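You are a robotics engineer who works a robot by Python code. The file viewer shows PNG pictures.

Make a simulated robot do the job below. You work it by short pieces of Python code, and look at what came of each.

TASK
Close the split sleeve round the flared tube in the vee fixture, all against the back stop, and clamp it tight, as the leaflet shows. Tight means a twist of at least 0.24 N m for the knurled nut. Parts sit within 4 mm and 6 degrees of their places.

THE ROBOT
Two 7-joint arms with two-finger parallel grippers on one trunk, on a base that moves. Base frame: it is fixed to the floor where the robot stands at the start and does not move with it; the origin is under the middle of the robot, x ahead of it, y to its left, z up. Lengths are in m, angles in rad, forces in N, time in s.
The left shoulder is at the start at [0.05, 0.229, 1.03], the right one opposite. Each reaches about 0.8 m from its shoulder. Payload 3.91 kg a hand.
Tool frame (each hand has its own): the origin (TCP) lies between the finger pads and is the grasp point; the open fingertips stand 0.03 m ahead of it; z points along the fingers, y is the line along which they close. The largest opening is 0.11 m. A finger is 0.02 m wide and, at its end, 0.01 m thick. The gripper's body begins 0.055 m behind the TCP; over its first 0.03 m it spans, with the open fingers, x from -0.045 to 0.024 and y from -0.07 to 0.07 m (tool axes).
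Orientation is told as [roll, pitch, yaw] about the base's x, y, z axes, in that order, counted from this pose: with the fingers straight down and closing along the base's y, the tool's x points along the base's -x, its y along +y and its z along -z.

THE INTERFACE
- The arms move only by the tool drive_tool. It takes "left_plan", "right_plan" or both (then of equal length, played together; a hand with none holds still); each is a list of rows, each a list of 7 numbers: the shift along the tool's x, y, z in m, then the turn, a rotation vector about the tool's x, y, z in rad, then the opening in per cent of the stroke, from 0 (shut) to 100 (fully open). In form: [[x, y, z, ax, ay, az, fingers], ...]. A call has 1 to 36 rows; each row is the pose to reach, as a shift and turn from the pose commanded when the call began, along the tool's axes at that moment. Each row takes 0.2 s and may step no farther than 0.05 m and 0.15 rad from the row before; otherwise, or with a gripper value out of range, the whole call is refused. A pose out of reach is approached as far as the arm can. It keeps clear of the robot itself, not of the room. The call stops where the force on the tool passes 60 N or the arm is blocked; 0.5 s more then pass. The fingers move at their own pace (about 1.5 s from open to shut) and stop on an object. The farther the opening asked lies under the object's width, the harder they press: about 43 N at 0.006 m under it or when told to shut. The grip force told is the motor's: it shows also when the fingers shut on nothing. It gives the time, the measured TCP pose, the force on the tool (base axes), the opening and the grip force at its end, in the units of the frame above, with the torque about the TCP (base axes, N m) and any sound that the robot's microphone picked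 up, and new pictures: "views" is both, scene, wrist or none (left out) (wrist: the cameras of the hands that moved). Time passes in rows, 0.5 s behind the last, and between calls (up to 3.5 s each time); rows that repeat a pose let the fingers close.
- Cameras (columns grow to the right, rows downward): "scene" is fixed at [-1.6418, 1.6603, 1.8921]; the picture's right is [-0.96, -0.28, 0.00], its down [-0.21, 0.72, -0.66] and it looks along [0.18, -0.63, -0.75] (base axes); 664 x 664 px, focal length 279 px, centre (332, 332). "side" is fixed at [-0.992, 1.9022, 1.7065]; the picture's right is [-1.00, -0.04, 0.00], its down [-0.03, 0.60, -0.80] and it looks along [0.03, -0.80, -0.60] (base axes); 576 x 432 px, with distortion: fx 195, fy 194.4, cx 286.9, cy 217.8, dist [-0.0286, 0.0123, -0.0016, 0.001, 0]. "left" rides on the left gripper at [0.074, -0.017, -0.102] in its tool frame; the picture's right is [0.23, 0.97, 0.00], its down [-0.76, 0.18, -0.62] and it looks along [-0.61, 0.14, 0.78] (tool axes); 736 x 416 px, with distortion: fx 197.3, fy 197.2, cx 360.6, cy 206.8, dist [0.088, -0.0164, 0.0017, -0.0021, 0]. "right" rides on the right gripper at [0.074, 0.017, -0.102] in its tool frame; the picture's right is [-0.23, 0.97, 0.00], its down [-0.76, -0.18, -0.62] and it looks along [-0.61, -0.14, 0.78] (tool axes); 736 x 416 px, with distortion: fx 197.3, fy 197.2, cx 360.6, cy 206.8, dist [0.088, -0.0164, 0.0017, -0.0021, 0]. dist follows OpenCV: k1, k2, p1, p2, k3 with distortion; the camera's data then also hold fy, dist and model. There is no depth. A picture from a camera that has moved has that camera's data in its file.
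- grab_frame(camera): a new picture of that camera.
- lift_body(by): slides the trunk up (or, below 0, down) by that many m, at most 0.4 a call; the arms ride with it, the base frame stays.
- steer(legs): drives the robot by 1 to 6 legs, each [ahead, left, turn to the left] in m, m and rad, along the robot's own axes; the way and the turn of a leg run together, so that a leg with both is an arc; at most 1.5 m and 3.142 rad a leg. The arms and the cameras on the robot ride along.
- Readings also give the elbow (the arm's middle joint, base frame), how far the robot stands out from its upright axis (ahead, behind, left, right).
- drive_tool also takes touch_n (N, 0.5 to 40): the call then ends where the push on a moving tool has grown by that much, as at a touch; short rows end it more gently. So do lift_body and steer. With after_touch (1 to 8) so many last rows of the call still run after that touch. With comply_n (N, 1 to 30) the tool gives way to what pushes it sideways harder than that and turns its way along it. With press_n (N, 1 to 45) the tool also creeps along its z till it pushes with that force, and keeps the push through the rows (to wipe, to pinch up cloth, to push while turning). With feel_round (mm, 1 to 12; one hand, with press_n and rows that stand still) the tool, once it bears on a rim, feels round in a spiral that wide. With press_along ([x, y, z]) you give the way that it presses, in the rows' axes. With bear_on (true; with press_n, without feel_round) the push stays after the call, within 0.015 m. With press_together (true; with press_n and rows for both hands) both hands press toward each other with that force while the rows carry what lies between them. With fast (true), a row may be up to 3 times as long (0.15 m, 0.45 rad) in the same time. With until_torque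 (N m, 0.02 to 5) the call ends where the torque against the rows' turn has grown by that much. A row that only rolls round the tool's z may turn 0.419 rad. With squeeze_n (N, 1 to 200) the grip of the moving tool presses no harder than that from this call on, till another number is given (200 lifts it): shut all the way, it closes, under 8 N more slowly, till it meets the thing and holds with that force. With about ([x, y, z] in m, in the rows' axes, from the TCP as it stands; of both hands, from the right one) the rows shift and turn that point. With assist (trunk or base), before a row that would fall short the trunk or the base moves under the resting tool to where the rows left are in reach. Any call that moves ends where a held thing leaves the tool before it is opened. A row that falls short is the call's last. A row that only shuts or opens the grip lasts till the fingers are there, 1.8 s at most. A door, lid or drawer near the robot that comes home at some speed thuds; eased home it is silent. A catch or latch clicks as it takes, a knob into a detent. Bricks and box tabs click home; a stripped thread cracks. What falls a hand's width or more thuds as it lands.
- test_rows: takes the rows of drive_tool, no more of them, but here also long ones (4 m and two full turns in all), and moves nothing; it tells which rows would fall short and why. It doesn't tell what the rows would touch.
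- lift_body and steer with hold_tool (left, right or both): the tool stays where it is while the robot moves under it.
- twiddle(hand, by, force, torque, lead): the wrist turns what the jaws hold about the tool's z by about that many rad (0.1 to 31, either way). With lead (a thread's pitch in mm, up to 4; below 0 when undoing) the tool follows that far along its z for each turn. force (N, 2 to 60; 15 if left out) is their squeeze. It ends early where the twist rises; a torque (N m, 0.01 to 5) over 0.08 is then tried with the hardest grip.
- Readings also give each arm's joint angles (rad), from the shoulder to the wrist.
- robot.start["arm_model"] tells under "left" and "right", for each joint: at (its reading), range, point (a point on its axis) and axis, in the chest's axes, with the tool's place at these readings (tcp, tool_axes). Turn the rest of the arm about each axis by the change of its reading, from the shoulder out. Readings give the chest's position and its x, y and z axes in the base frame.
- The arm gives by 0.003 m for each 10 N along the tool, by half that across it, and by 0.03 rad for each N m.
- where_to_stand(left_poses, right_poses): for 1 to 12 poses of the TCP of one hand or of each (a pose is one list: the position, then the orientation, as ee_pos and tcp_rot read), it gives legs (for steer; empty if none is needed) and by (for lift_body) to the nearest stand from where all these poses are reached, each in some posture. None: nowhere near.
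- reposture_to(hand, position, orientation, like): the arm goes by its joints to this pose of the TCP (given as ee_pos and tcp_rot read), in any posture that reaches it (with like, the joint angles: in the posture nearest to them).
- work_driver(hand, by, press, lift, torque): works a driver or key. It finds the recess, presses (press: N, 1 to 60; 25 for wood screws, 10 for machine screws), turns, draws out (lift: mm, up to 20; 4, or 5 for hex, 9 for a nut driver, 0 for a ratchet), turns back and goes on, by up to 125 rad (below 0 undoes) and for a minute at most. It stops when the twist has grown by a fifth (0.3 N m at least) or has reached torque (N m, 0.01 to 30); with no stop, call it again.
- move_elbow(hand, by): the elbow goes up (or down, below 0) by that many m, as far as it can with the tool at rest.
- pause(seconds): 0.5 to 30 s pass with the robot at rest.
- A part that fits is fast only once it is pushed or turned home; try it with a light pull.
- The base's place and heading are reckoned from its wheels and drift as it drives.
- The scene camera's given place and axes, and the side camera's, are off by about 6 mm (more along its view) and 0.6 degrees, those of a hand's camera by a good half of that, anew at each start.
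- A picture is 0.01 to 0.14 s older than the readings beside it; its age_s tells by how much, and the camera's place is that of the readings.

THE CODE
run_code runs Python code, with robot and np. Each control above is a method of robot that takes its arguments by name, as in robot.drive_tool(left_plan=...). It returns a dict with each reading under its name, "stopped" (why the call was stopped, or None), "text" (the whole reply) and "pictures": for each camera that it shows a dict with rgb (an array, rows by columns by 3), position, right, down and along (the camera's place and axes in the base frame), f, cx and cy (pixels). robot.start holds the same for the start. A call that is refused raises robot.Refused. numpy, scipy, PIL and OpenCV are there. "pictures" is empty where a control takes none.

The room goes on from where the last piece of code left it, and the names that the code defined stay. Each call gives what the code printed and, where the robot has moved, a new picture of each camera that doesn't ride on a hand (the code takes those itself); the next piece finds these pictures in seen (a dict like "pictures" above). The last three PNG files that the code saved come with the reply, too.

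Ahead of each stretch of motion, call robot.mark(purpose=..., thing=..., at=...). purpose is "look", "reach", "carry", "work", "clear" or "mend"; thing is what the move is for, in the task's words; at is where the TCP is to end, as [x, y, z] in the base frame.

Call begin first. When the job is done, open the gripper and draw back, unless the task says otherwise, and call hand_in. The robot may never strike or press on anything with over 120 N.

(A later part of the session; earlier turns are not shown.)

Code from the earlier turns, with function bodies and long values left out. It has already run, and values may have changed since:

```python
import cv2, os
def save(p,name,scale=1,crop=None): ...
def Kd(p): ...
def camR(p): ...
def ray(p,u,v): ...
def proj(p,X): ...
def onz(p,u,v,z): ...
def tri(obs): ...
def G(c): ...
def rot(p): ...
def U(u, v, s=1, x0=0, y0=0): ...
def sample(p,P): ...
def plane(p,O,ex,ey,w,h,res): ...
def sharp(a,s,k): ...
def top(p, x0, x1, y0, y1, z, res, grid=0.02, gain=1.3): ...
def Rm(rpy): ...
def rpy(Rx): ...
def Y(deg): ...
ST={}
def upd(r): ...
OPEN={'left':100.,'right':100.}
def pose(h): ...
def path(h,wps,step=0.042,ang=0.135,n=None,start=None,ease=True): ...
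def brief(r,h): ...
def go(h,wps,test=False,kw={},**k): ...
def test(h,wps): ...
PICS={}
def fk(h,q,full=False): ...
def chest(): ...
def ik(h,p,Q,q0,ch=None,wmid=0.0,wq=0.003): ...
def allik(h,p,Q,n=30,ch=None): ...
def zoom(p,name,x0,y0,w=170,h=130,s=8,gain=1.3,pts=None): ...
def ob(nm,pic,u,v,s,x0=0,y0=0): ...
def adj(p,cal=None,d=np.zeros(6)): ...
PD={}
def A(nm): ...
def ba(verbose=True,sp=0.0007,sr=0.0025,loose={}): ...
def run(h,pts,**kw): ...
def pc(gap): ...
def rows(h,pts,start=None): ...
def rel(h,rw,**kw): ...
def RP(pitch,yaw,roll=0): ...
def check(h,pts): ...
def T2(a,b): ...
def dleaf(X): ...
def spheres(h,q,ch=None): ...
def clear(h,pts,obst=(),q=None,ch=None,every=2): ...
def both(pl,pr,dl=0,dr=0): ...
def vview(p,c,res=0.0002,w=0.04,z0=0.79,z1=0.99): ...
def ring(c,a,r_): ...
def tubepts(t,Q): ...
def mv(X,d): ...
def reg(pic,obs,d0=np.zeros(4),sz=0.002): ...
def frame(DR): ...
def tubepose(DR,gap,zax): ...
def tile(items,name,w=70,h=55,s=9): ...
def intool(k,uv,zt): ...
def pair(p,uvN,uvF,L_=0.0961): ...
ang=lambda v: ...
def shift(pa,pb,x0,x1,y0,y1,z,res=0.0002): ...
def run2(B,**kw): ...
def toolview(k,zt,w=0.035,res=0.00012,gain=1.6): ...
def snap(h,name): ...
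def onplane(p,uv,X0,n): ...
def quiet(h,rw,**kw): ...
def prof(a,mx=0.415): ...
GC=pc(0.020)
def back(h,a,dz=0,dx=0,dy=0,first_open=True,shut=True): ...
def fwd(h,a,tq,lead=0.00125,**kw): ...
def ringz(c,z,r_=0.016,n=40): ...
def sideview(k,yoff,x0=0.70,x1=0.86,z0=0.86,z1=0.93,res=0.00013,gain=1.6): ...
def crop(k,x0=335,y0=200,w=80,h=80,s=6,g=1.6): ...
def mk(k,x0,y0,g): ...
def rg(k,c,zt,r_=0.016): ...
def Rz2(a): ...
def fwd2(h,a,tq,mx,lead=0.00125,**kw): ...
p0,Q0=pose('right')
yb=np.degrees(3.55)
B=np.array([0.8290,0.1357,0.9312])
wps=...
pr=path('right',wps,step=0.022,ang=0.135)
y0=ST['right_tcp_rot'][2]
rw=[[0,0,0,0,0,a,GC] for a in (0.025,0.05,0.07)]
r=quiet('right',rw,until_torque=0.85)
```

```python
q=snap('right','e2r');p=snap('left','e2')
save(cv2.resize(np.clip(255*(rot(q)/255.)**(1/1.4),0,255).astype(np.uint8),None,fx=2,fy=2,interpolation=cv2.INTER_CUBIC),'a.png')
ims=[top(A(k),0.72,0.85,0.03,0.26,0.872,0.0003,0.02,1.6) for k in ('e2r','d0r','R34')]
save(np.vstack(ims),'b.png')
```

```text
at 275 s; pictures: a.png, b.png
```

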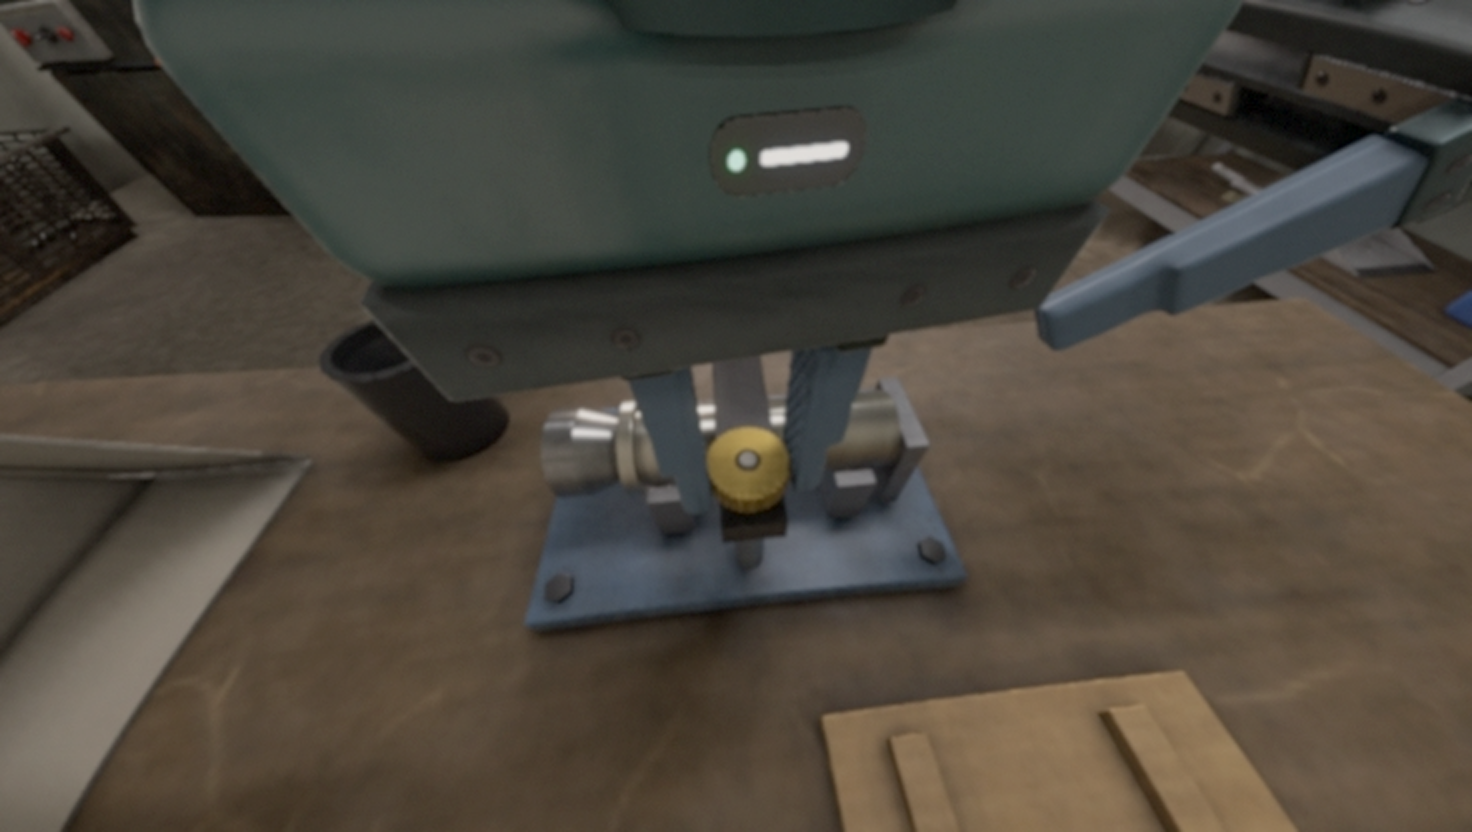

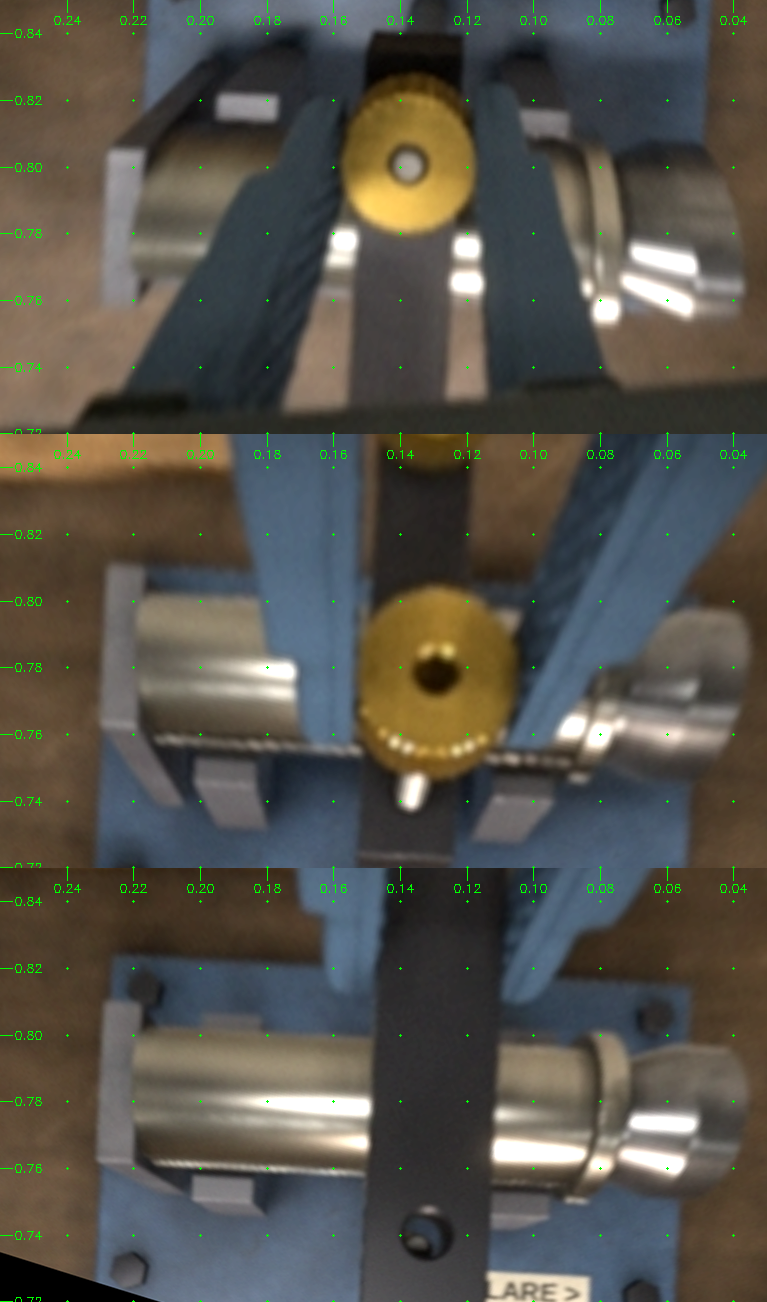

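```python
def zc(k,P,w=70,h=60,s=8,g=1.8):
    p=A(k);uv=proj(p,np.array([P]))[0];x0=int(735-uv[0]-w/2);y0=int(415-uv[1]-h/2)
    R=np.pad(rot(p),((100,100),(100,100),(0,0)))
    a=cv2.resize(R[y0+100:y0+100+h,x0+100:x0+100+w],None,fx=s,fy=s,interpolation=cv2.INTER_CUBIC)
    a=np.clip(255*(a/255.)**(1/g),0,255).astype(np.uint8).copy();cv2.putText(a,'%s %d %d'%(k,x0,y0),(5,20),0,0.7,(0,255,0),2);return a
LIP=[0.7785,0.080,0.862]
ks=['e2r','c0','c3','d1r','d3r','d5r']
ims=[zc(k,LIP) for k in ks]
save(np.vstack([np.hstack(ims[:3]),np.hstack(ims[3:])]),'a.png')
END=[0.784,0.205,0.862]
ims=[zc(k,END,100,86,6 ) for k in ['e2r','c3','c4','d0r','d0','d1r']]
save(np.vstack([np.hstack(ims[:3]),np.hstack(ims[3:])]),'b.png')
for k in ks: print(k,np.round(A(k)['position'],3))
```

```text
e2r [0.904 0.124 1.036]
c0 [0.896 0.107 1.034]
c3 [0.766 0.17  1.035]
d1r [0.659 0.156 1.041]
d3r [0.758 0.066 1.037]
d5r [0.782 0.08  1.037]
at 275 s; pictures: a.png, b.png
```

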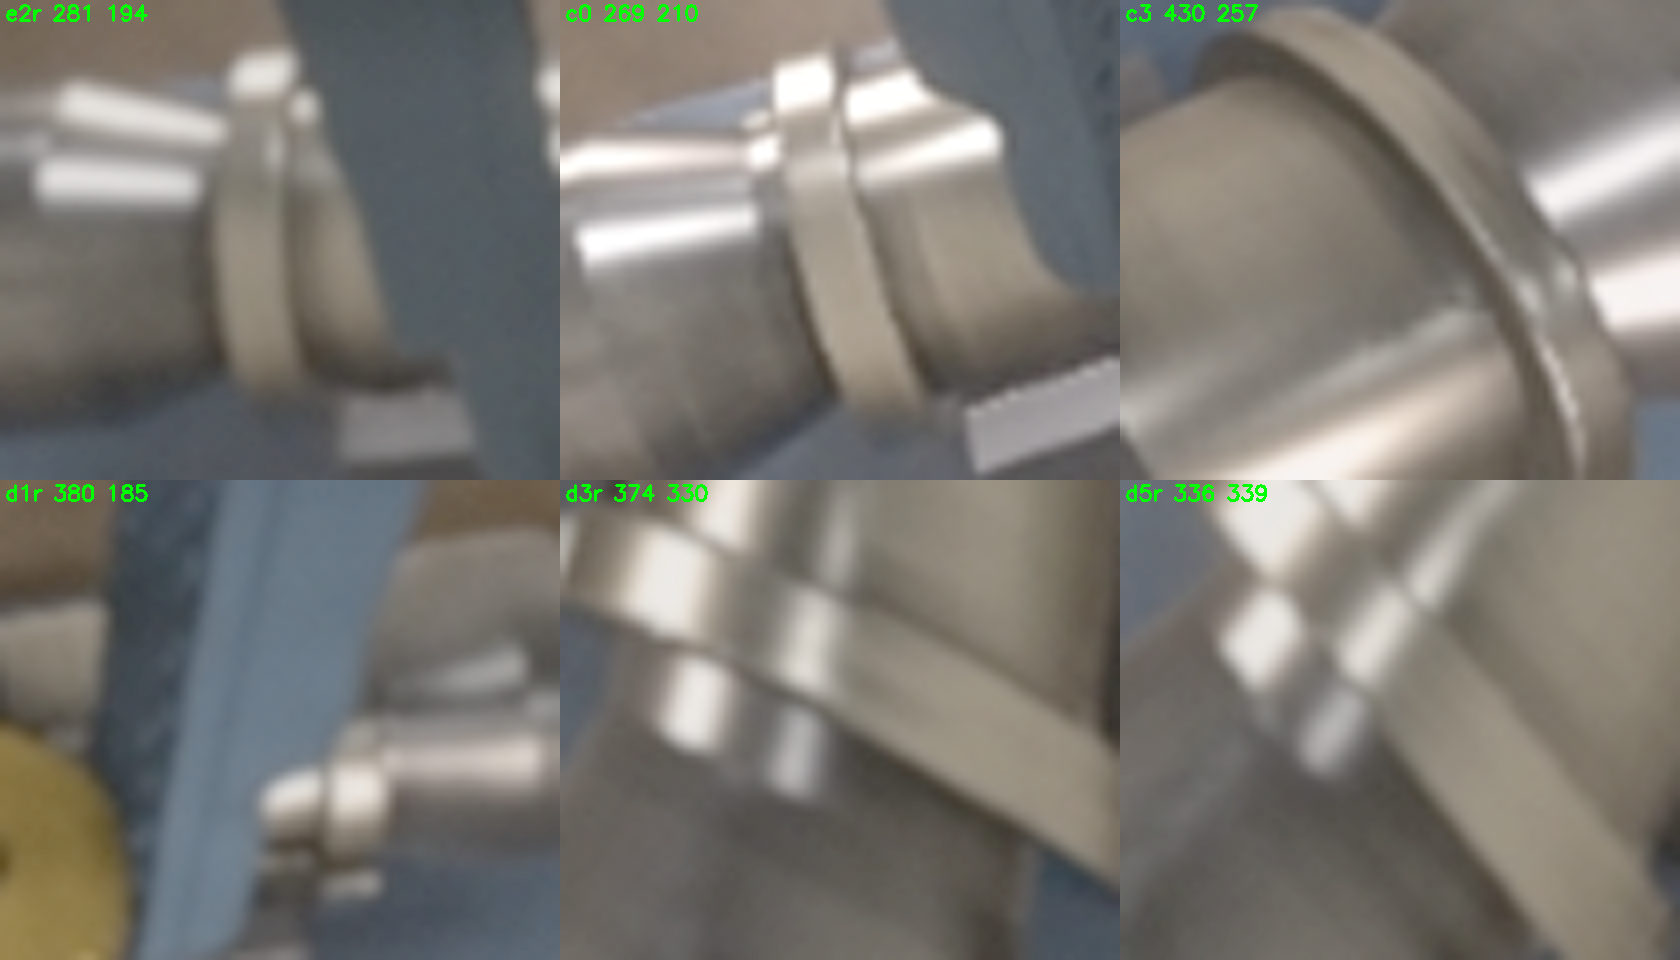

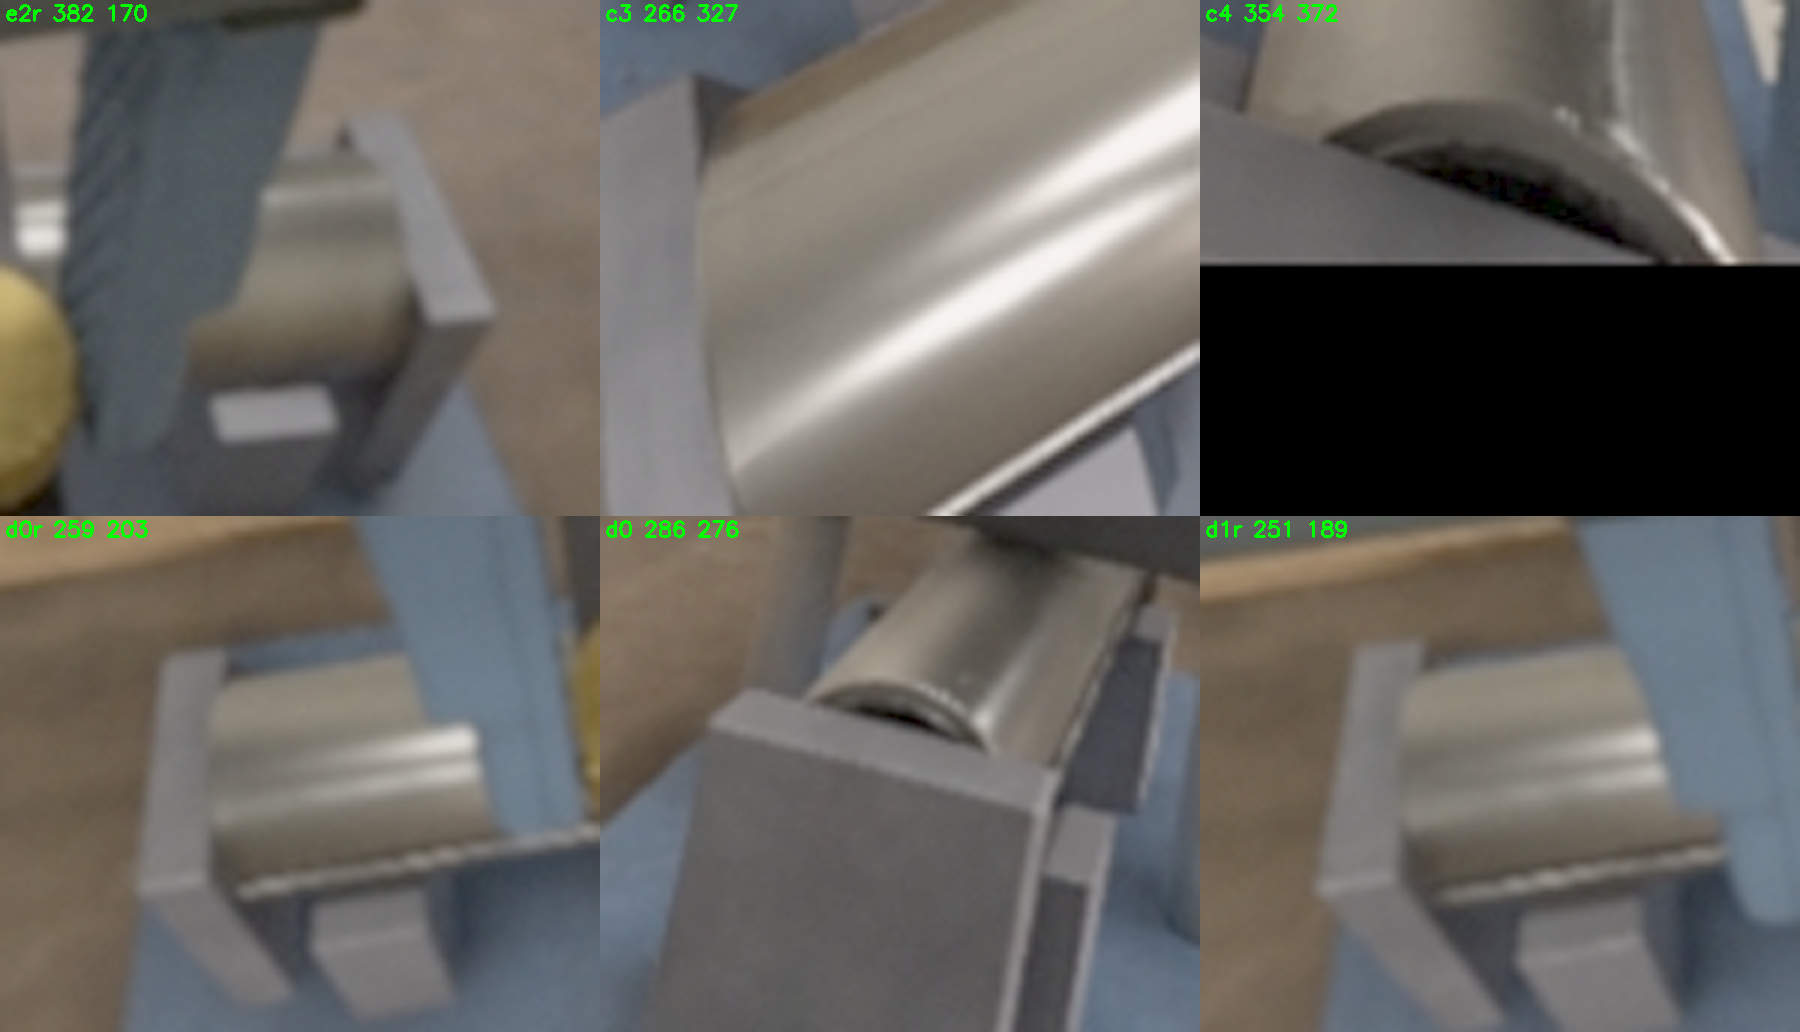

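```python
def plane_of(k,pts,s,x0,y0):
    p=A(k);rs=[ray(p,*U(u,v,s,x0,y0)) for u,v in pts];n=np.cross(rs[0][1],rs[1][1]);n/=np.linalg.norm(n);return n,n@rs[0][0]
PL={'c3':plane_of('c3',[(335,513),(600,350)],6,266,327),'d1r':plane_of('d1r',[(245,381),(520,337)],6,251,189),'d0r':plane_of('d0r',[(245,375),(595,314)],6,259,203),'d0':plane_of('d0',[(455,249),(540,74)],6,286,276)}
for a_,b_ in (('c3','d1r'),('c3','d0r'),('d0','d1r')):
    y=0.19
    M=np.array([PL[a_][0],PL[b_][0],[0,1,0]]);print(a_,b_,np.linalg.solve(M,[PL[a_][1],PL[b_][1],y]).round(4))
# overlay: horizontal diameter lines on the sleeve
ax=lambda y:0.7806+(y-0.1378)*0.0427
for R_,zc_ in ((0.022,0.862),):
    P=np.array([[ax(y)+sx*R_*np.cos(a),y,zc_+R_*np.sin(a)] for y in np.arange(0.09,0.217,0.008) for sx in(-1,1) for a in (0,)])
    ang=np.linspace(0,np.pi,19);P=np.r_[P,np.c_[ax(0.217)+R_*np.cos(ang),np.full(19,0.217),zc_+R_*np.sin(ang)]]
zoom(A('d1r'),'a.png',251,189,190,90,7,1.8,pts=P)
zoom(A('e2r'),'b.png',270,175,200,100,7,2.0,pts=P)
zoom(A('c3'),'c.png',255,240,280,176,5,1.8,pts=P)
```

```text
c3 d1r [0.7636 0.19   0.8596]
c3 d0r [0.7636 0.19   0.8588]
d0 d1r [0.7633 0.19   0.8601]
at 275 s; pictures: a.png, b.png, c.png
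```

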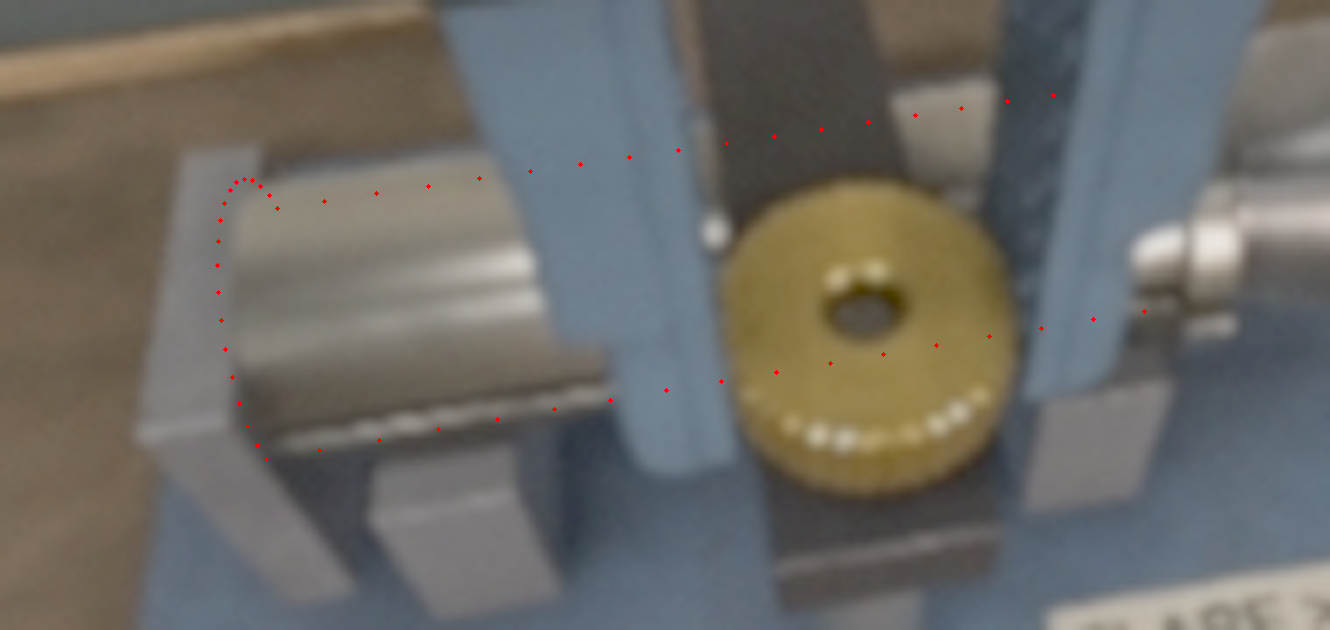

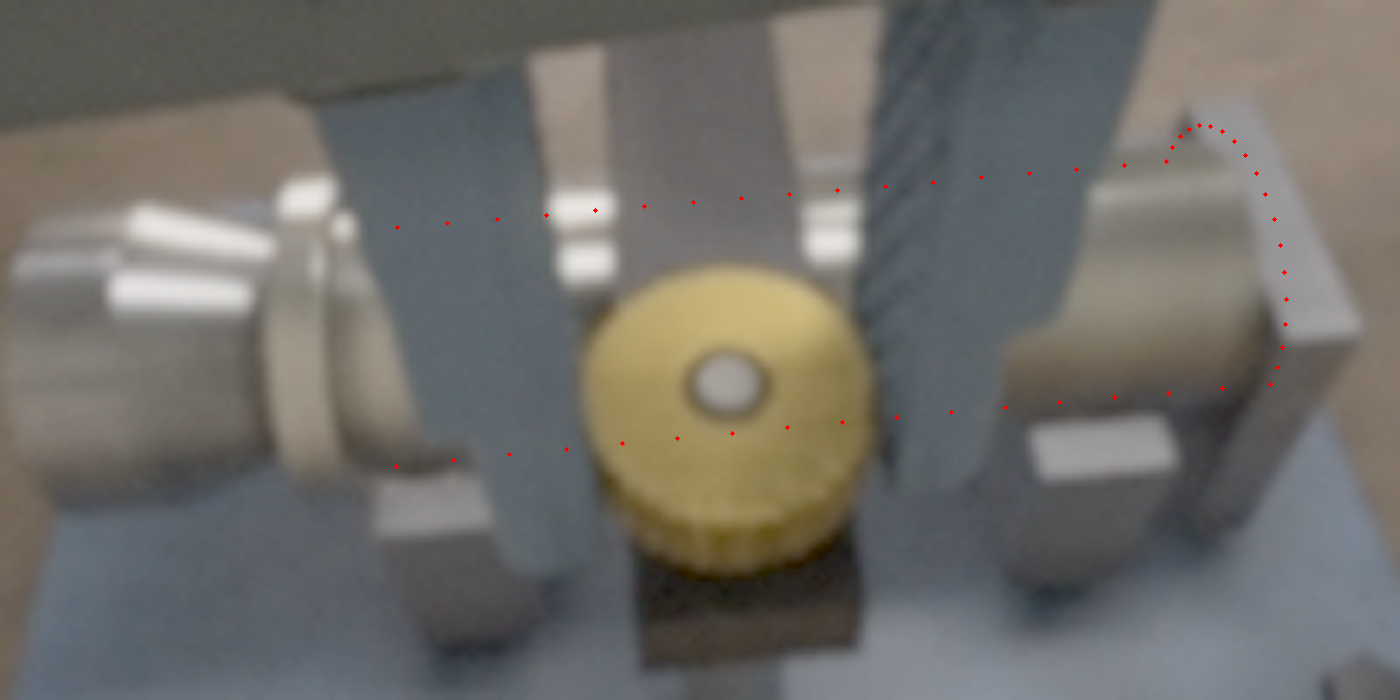

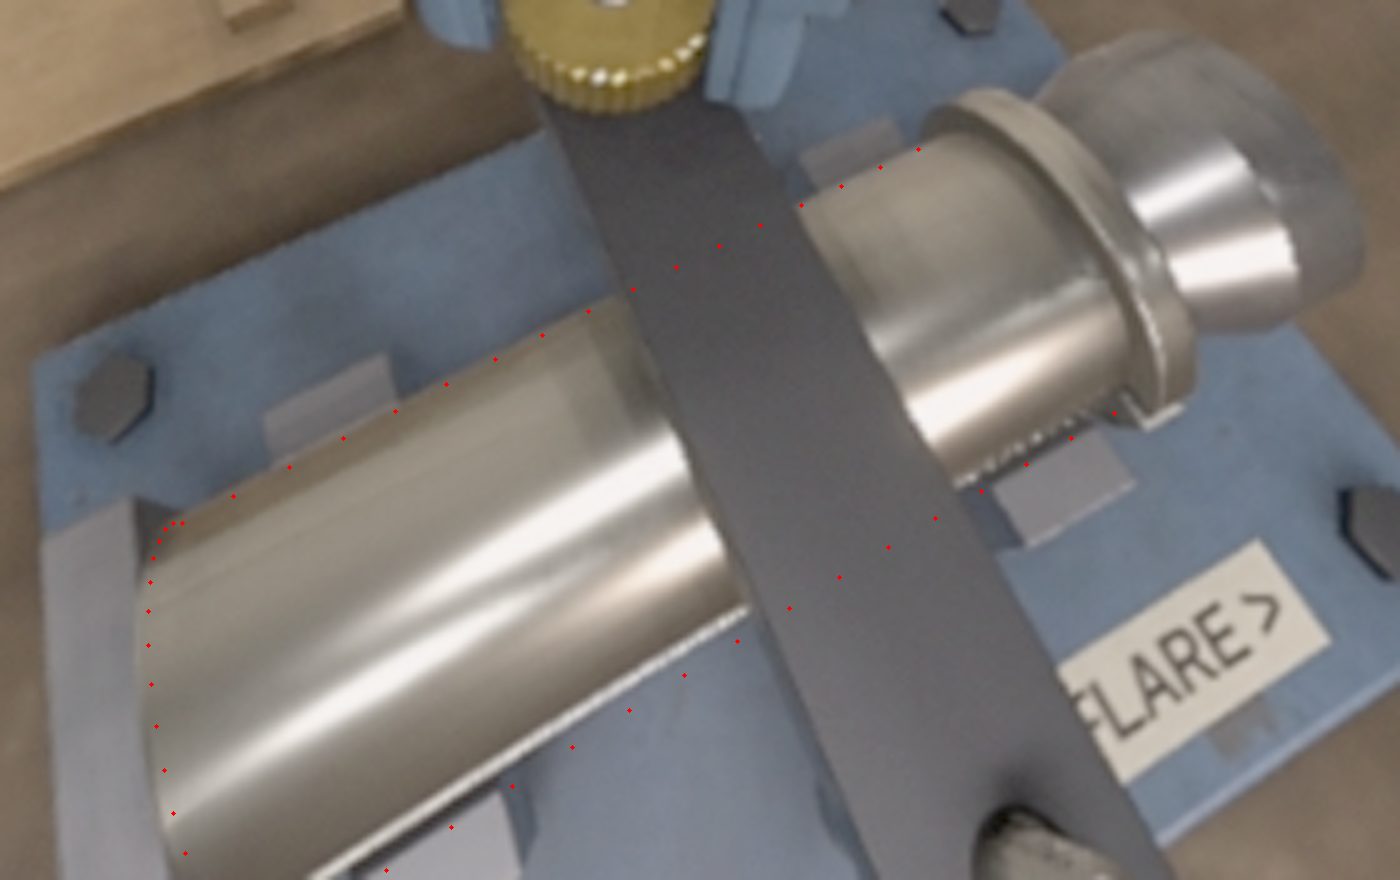

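```python
zoom(A('c4'),'a.png',320,255,180,161,6,1.8)
zoom(A('d0'),'b.png',290,245,130,110,8,1.8)
```

```text
at 275 s; pictures: a.png, b.png
```

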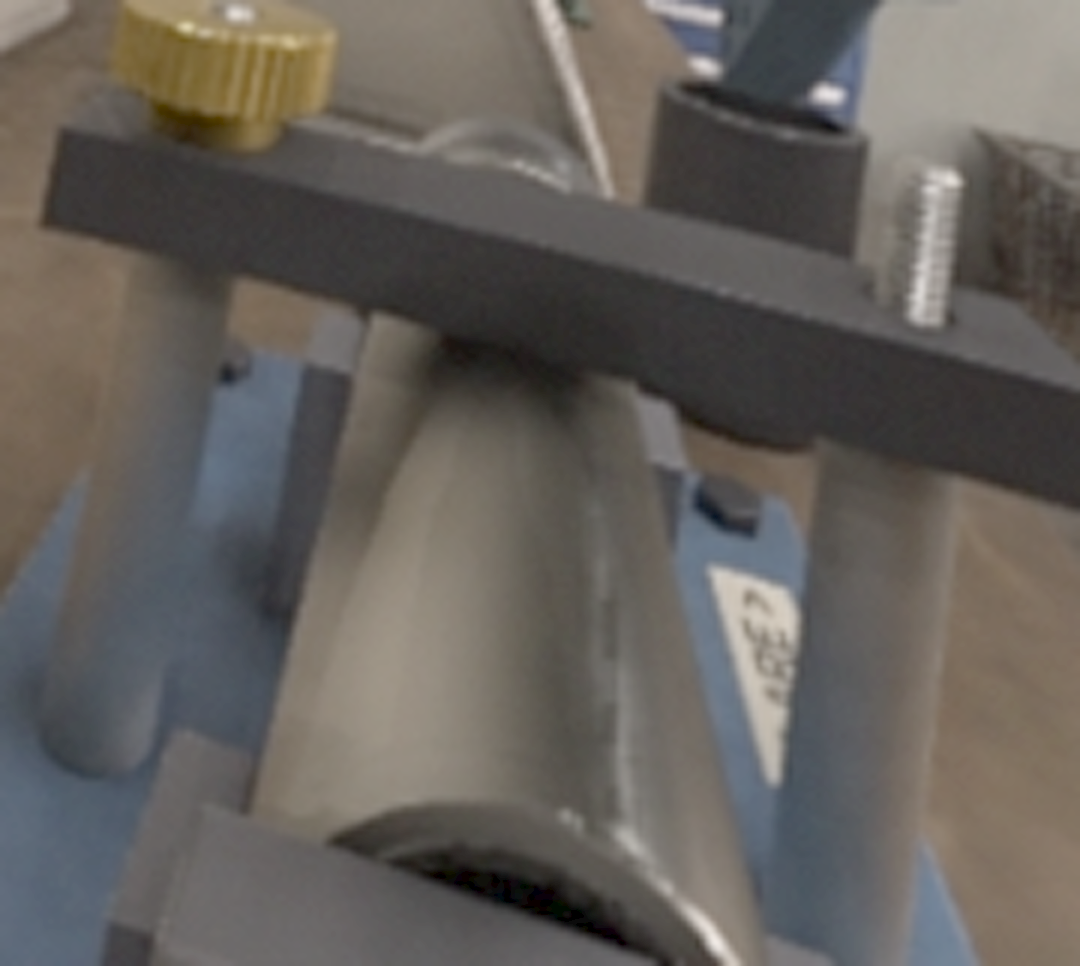

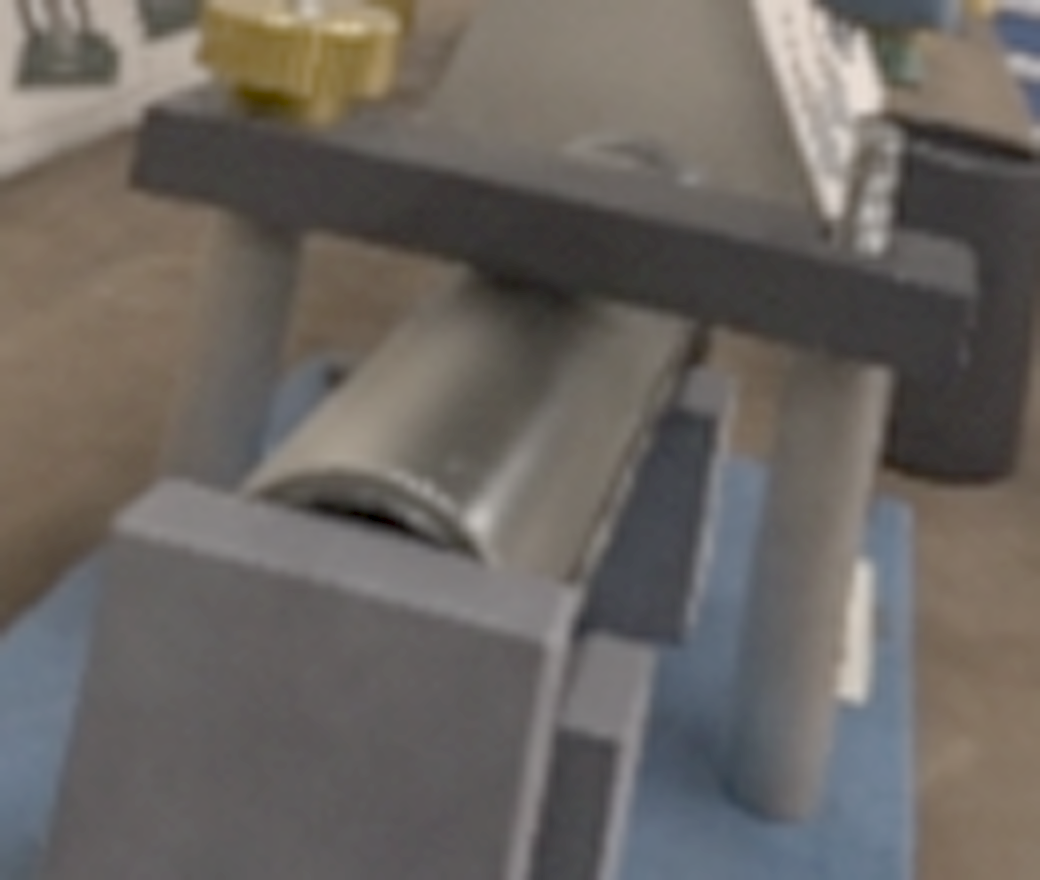

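```python
SIL=[plane_of('c4',[(370,320),(252,810)],6,320,255),plane_of('c4',[(635,385),(766,935)],6,320,255),plane_of('d0',[(468,270),(248,485)],8,290,245),
 plane_of('c3',[(620,293),(190,510)],5,255,240),plane_of('c3',[(748,603),(310,872)],5,255,240),plane_of('d1r',[(270,172),(480,150)],7,251,189),plane_of('e2r',[(780,160),(1180,138)],7,270,175)]
from scipy.optimize import least_squares
def res(v):
    out=[]
    for n,d in SIL:
        for y in (0.16,0.205):
            out.append(abs(n@np.array([v[0]+v[3]*(y-0.19),y,v[1]])-d)-v[2])
    return np.array(out)
s_=least_squares(res,[0.7838,0.861,0.020,0.04]);print(s_.x.round(4),(res(s_.x)*1000).round(1))
print('rim angle',np.degrees(np.arctan2(0.8597-s_.x[1],s_.x[0]-0.7635)))
for k in PICS:
    if k[0] in 'LR' and k[1:].isdigit() and 12<int(k[1:])<26: print(k,np.round(PICS[k]['position'],3),np.round(PICS[k]['along'],2))
```

```text
[0.784  0.862  0.0207 0.0603] [ 1.3  0.6 -0.4  0.1 -1.6 -1.6  0.6  0.3 -0.9 -0.9 -0.7  0.4  1.8  1. ]
rim angle -6.27995884099575
R13 [ 0.968 -0.717  1.018] [-0.27 -0.56 -0.78]
R14 [ 0.973 -0.715  0.931] [-0.27 -0.56 -0.78]
R15 [ 0.973 -0.715  0.931] [-0.27 -0.56 -0.78]
L15 [ 0.757 -0.447  1.174] [ 0.43 -0.87 -0.25]
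R16 [ 0.986 -0.624  0.949] [-0.27 -0.57 -0.78]
R17 [ 0.985 -0.624  0.934] [-0.26 -0.56 -0.79]
L18 [ 0.696 -0.784  0.926] [ 0.8  -0.53  0.27]
R18 [ 0.656 -1.029  1.24 ] [ 0.52 -0.34 -0.78]
L19 [ 0.75  -0.83   0.877] [ 0.8  -0.53  0.27]
R19 [ 0.656 -1.029  1.24 ] [ 0.52 -0.34 -0.78]
L20 [ 0.751 -0.831  0.878] [ 0.8  -0.53  0.27]
R20 [ 0.656 -1.029  1.24 ] [ 0.52 -0.34 -0.78]
L21 [ 0.722 -0.537  1.227] [ 0.13 -0.28 -0.95]
R21 [ 0.656 -1.029  1.24 ] [ 0.52 -0.34 -0.78]
L22 [0.792 0.129 1.226] [ 0.13 -0.28 -0.95]
R22 [ 0.727 -0.362  1.24 ] [ 0.52 -0.34 -0.78]
L23 [0.763 0.137 1.048] [ 0.13 -0.27 -0.95]
L24 [0.761 0.137 1.015] [ 0.13 -0.28 -0.95]
L25 [0.763 0.141 1.015] [ 0.13 -0.28 -0.95]
at 275 s; pictures: none, as the robot has not moved
```

```python
FX=np.array([0.781,0.14,0.86])
good=[]
for k in PICS:
    p=A(k);d=FX-np.array(p['position']);dist=np.linalg.norm(d)
    if dist<0.5 and d@np.array(p['along'])/dist>0.5:
        good.append(k);print(k,np.round(p['position'],3),round(dist,2),end=' | ')
def zc2(k,P,W_=0.24,size=(440,330),g=1.6):
    p=A(k);dist=np.linalg.norm(np.array(P)-p['position']);w=int(W_*197/dist);h=int(w*size[1]/size[0])
    uv=proj(p,np.array([P]))[0];x0=int(735-uv[0]-w/2);y0=int(415-uv[1]-h/2)
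    R=np.pad(rot(p),((400,400),(400,400),(0,0)))
    a=cv2.resize(R[y0+400:y0+400+h,x0+400:x0+400+w],size,interpolation=cv2.INTER_CUBIC)
    a=np.clip(255*(a/255.)**(1/g),0,255).astype(np.uint8).copy();cv2.putText(a,k,(5,20),0,0.7,(0,255,0),2);return a
ks=[k for k in good if k[0] in 'LR'][:24]
ims=[zc2(k,FX) for k in ks]
while len(ims)%12: ims.append(np.zeros_like(ims[0]))
for j in range(len(ims)//12):
    save(np.vstack([np.hstack(ims[j*12+i*4:j*12+i*4+4]) for i in range(3)]),f'm{j}.png')
```

```text
L2 [0.729 0.241 1.262] 0.42 | R2 [ 0.78  -0.033  1.273] 0.45 | L3 [0.807 0.182 1.134] 0.28 | L6 [0.773 0.229 1.047] 0.21 | L7 [0.774 0.229 0.98 ] 0.15 | L8 [0.772 0.232 0.98 ] 0.15 | L9 [0.777 0.234 1.082] 0.24 | L10 [0.839 0.31  1.177] 0.36 | L22 [0.794 0.125 1.226] 0.37 | L23 [0.765 0.134 1.048] 0.19 | L24 [0.764 0.134 1.015] 0.16 | L25 [0.765 0.137 1.015] 0.16 | L26 [0.778 0.209 1.094] 0.24 | L27 [0.954 0.153 0.997] 0.22 | L29 [0.769 0.235 1.027] 0.19 | L30 [0.77  0.234 0.995] 0.16 | L31 [0.773 0.238 0.995] 0.17 | L32 [0.779 0.386 1.025] 0.3 | R33 [0.717 0.098 1.083] 0.24 | L33 [0.779 0.386 1.025] 0.3 | R34 [0.725 0.158 1.054] 0.2 | L34 [0.779 0.386 1.025] 0.3 | R35 [0.725 0.158 1.019] 0.17 | L35 [0.779 0.386 1.025] 0.3 | L40 [0.841 0.064 1.078] 0.24 | R40 [ 0.724 -0.102  1.242] 0.46 | L41 [0.843 0.064 1.052] 0.22 | R41 [ 0.726 -0.104  1.242] 0.46 | L42 [0.842 0.065 1.049] 0.21 | R42 [ 0.726 -0.104  1.242] 0.46 | L43 [0.895 0.108 1.038] 0.21 | R43 [ 0.726 -0.104  1.242] 0.46 | L44 [0.896 0.107 1.034] 0.21 | R44 [ 0.726 -0.104  1.242] 0.46 | c0 [0.896 0.107 1.034] 0.21 | c1 [0.895 0.105 1.035] 0.21 | c2_0 [0.766 0.17  1.035] 0.18 | c3 [0.766 0.17  1.035] 0.18 | c3r [ 0.726 -0.104  1.242] 0.46 | c4 [0.804 0.311 0.951] 0.2 | c4r [ 0.726 -0.104  1.242] 0.46 | d0 [0.748 0.395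 0.962] 0.28 | d0r [0.661 0.157 1.069] 0.24 | d1 [0.748 0.395 0.962] 0.28 | d1r [0.659 0.156 1.041] 0.22 | d2 [0.748 0.395 0.962] 0.28 | d2r [0.756 0.07  1.041] 0.2 | d3 [0.748 0.395 0.962] 0.28 | d3r [0.758 0.066 1.037] 0.19 | d4 [0.748 0.395 0.962] 0.28 | d4r [0.762 0.068 1.036] 0.19 | d5 [0.748 0.395 0.962] 0.28 | d5r [0.782 0.08  1.037] 0.19 | e0 [0.748 0.395 0.962] 0.28 | e0r [0.904 0.149 1.038] 0.22 | e1 [0.748 0.395 0.962] 0.28 | e1r [0.905 0.129 1.037] 0.22 | e2r [0.904 0.124 1.036] 0.22 | e2 [0.748 0.395 0.962] 0.28 |
at 275 s; pictures: m0.png, m1.png
```

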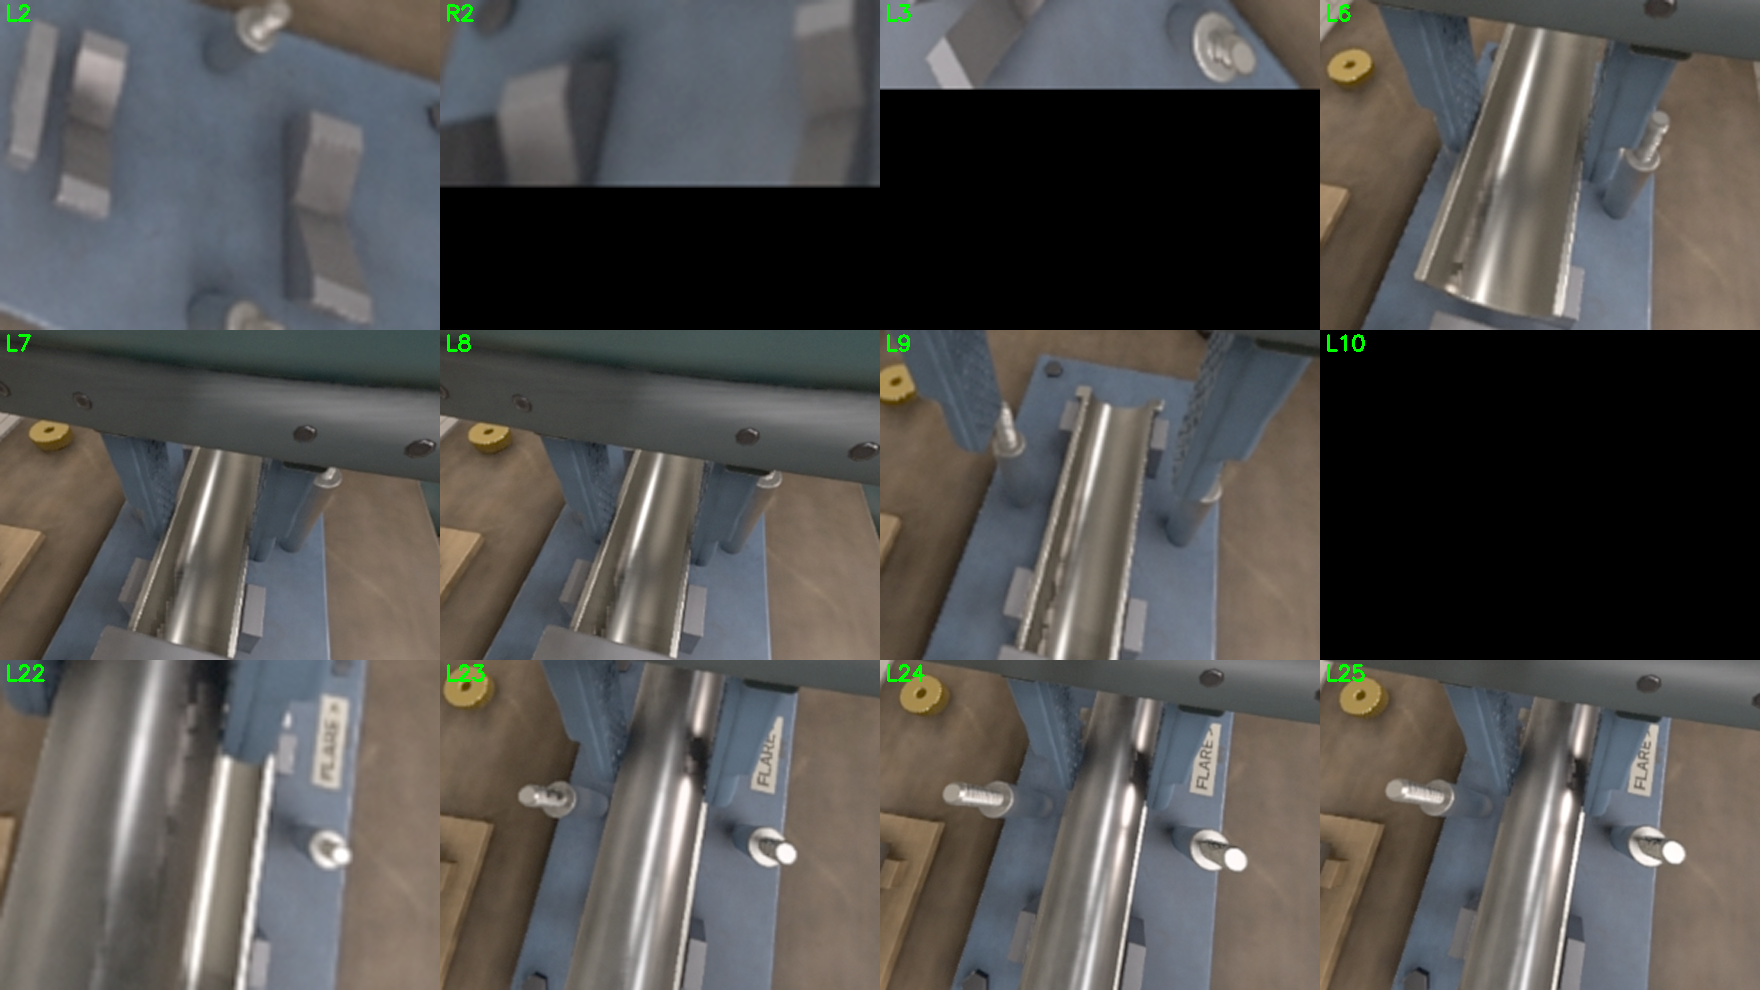

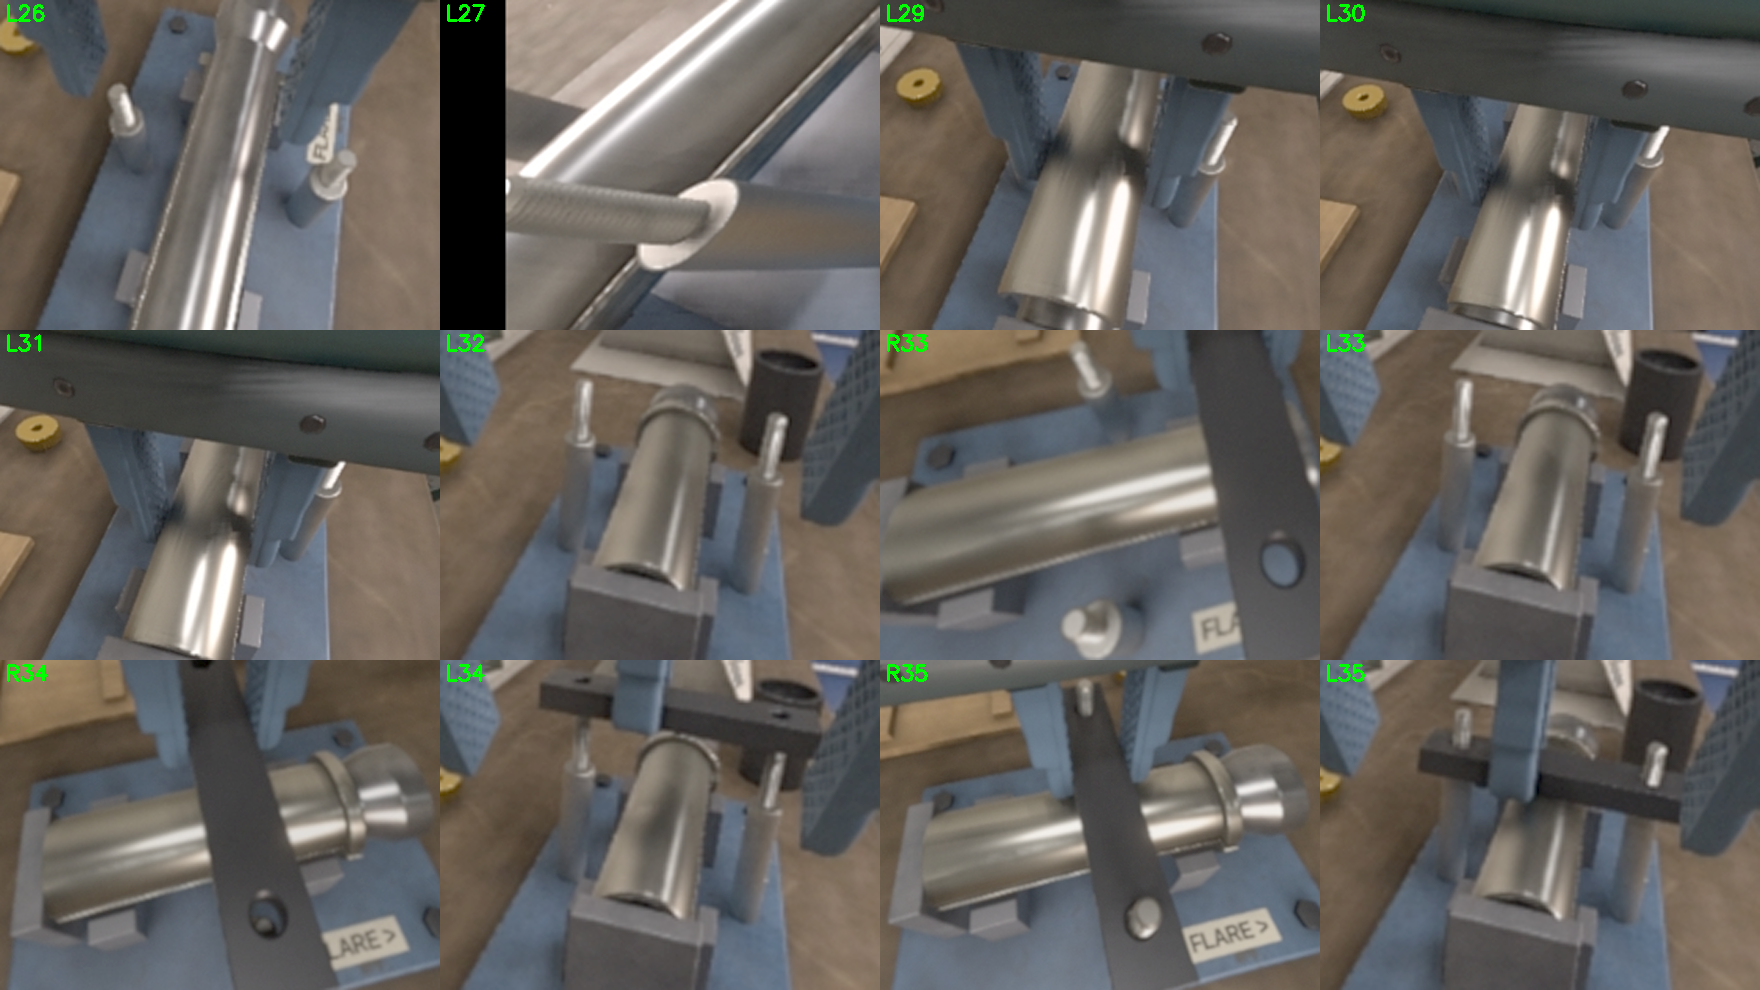

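```python
p=A('L27');save(np.clip(255*(cv2.resize(rot(p),None,fx=2,fy=2,interpolation=cv2.INTER_CUBIC)/255.)**(1/1.5),0,255).astype(np.uint8),'a.png')
# rectified side view of L27 on the far rim's plane
a=plane(A('L27'),[0.8035,0.04,0.90],[0.043,1,0]/np.linalg.norm([0.043,1,0]),[0,0,-1],0.20,0.08,0.00015)
a=np.clip(255*(a/255.)**(1/1.5),0,255).astype(np.uint8).copy()
for z in np.arange(0.82,0.9,0.01):
    v=int((0.90-z)/0.00015);cv2.putText(a,'%.2f'%z,(2,v+4),0,0.4,(0,255,0),1)
    for u in range(60,1333,67): cv2.circle(a,(u,v),1,(0,255,0),-1)
save(a,'b.png')
save(top(A('L26'),0.74,0.83,0.04,0.24,0.861,0.00015,0.01,1.3),'c.png')
print(PD.keys())
```

```text
dict_keys(['L2', 'L3', 'L4', 'L5', 'L6'])
at 275 s; pictures: a.png, b.png, c.png
```

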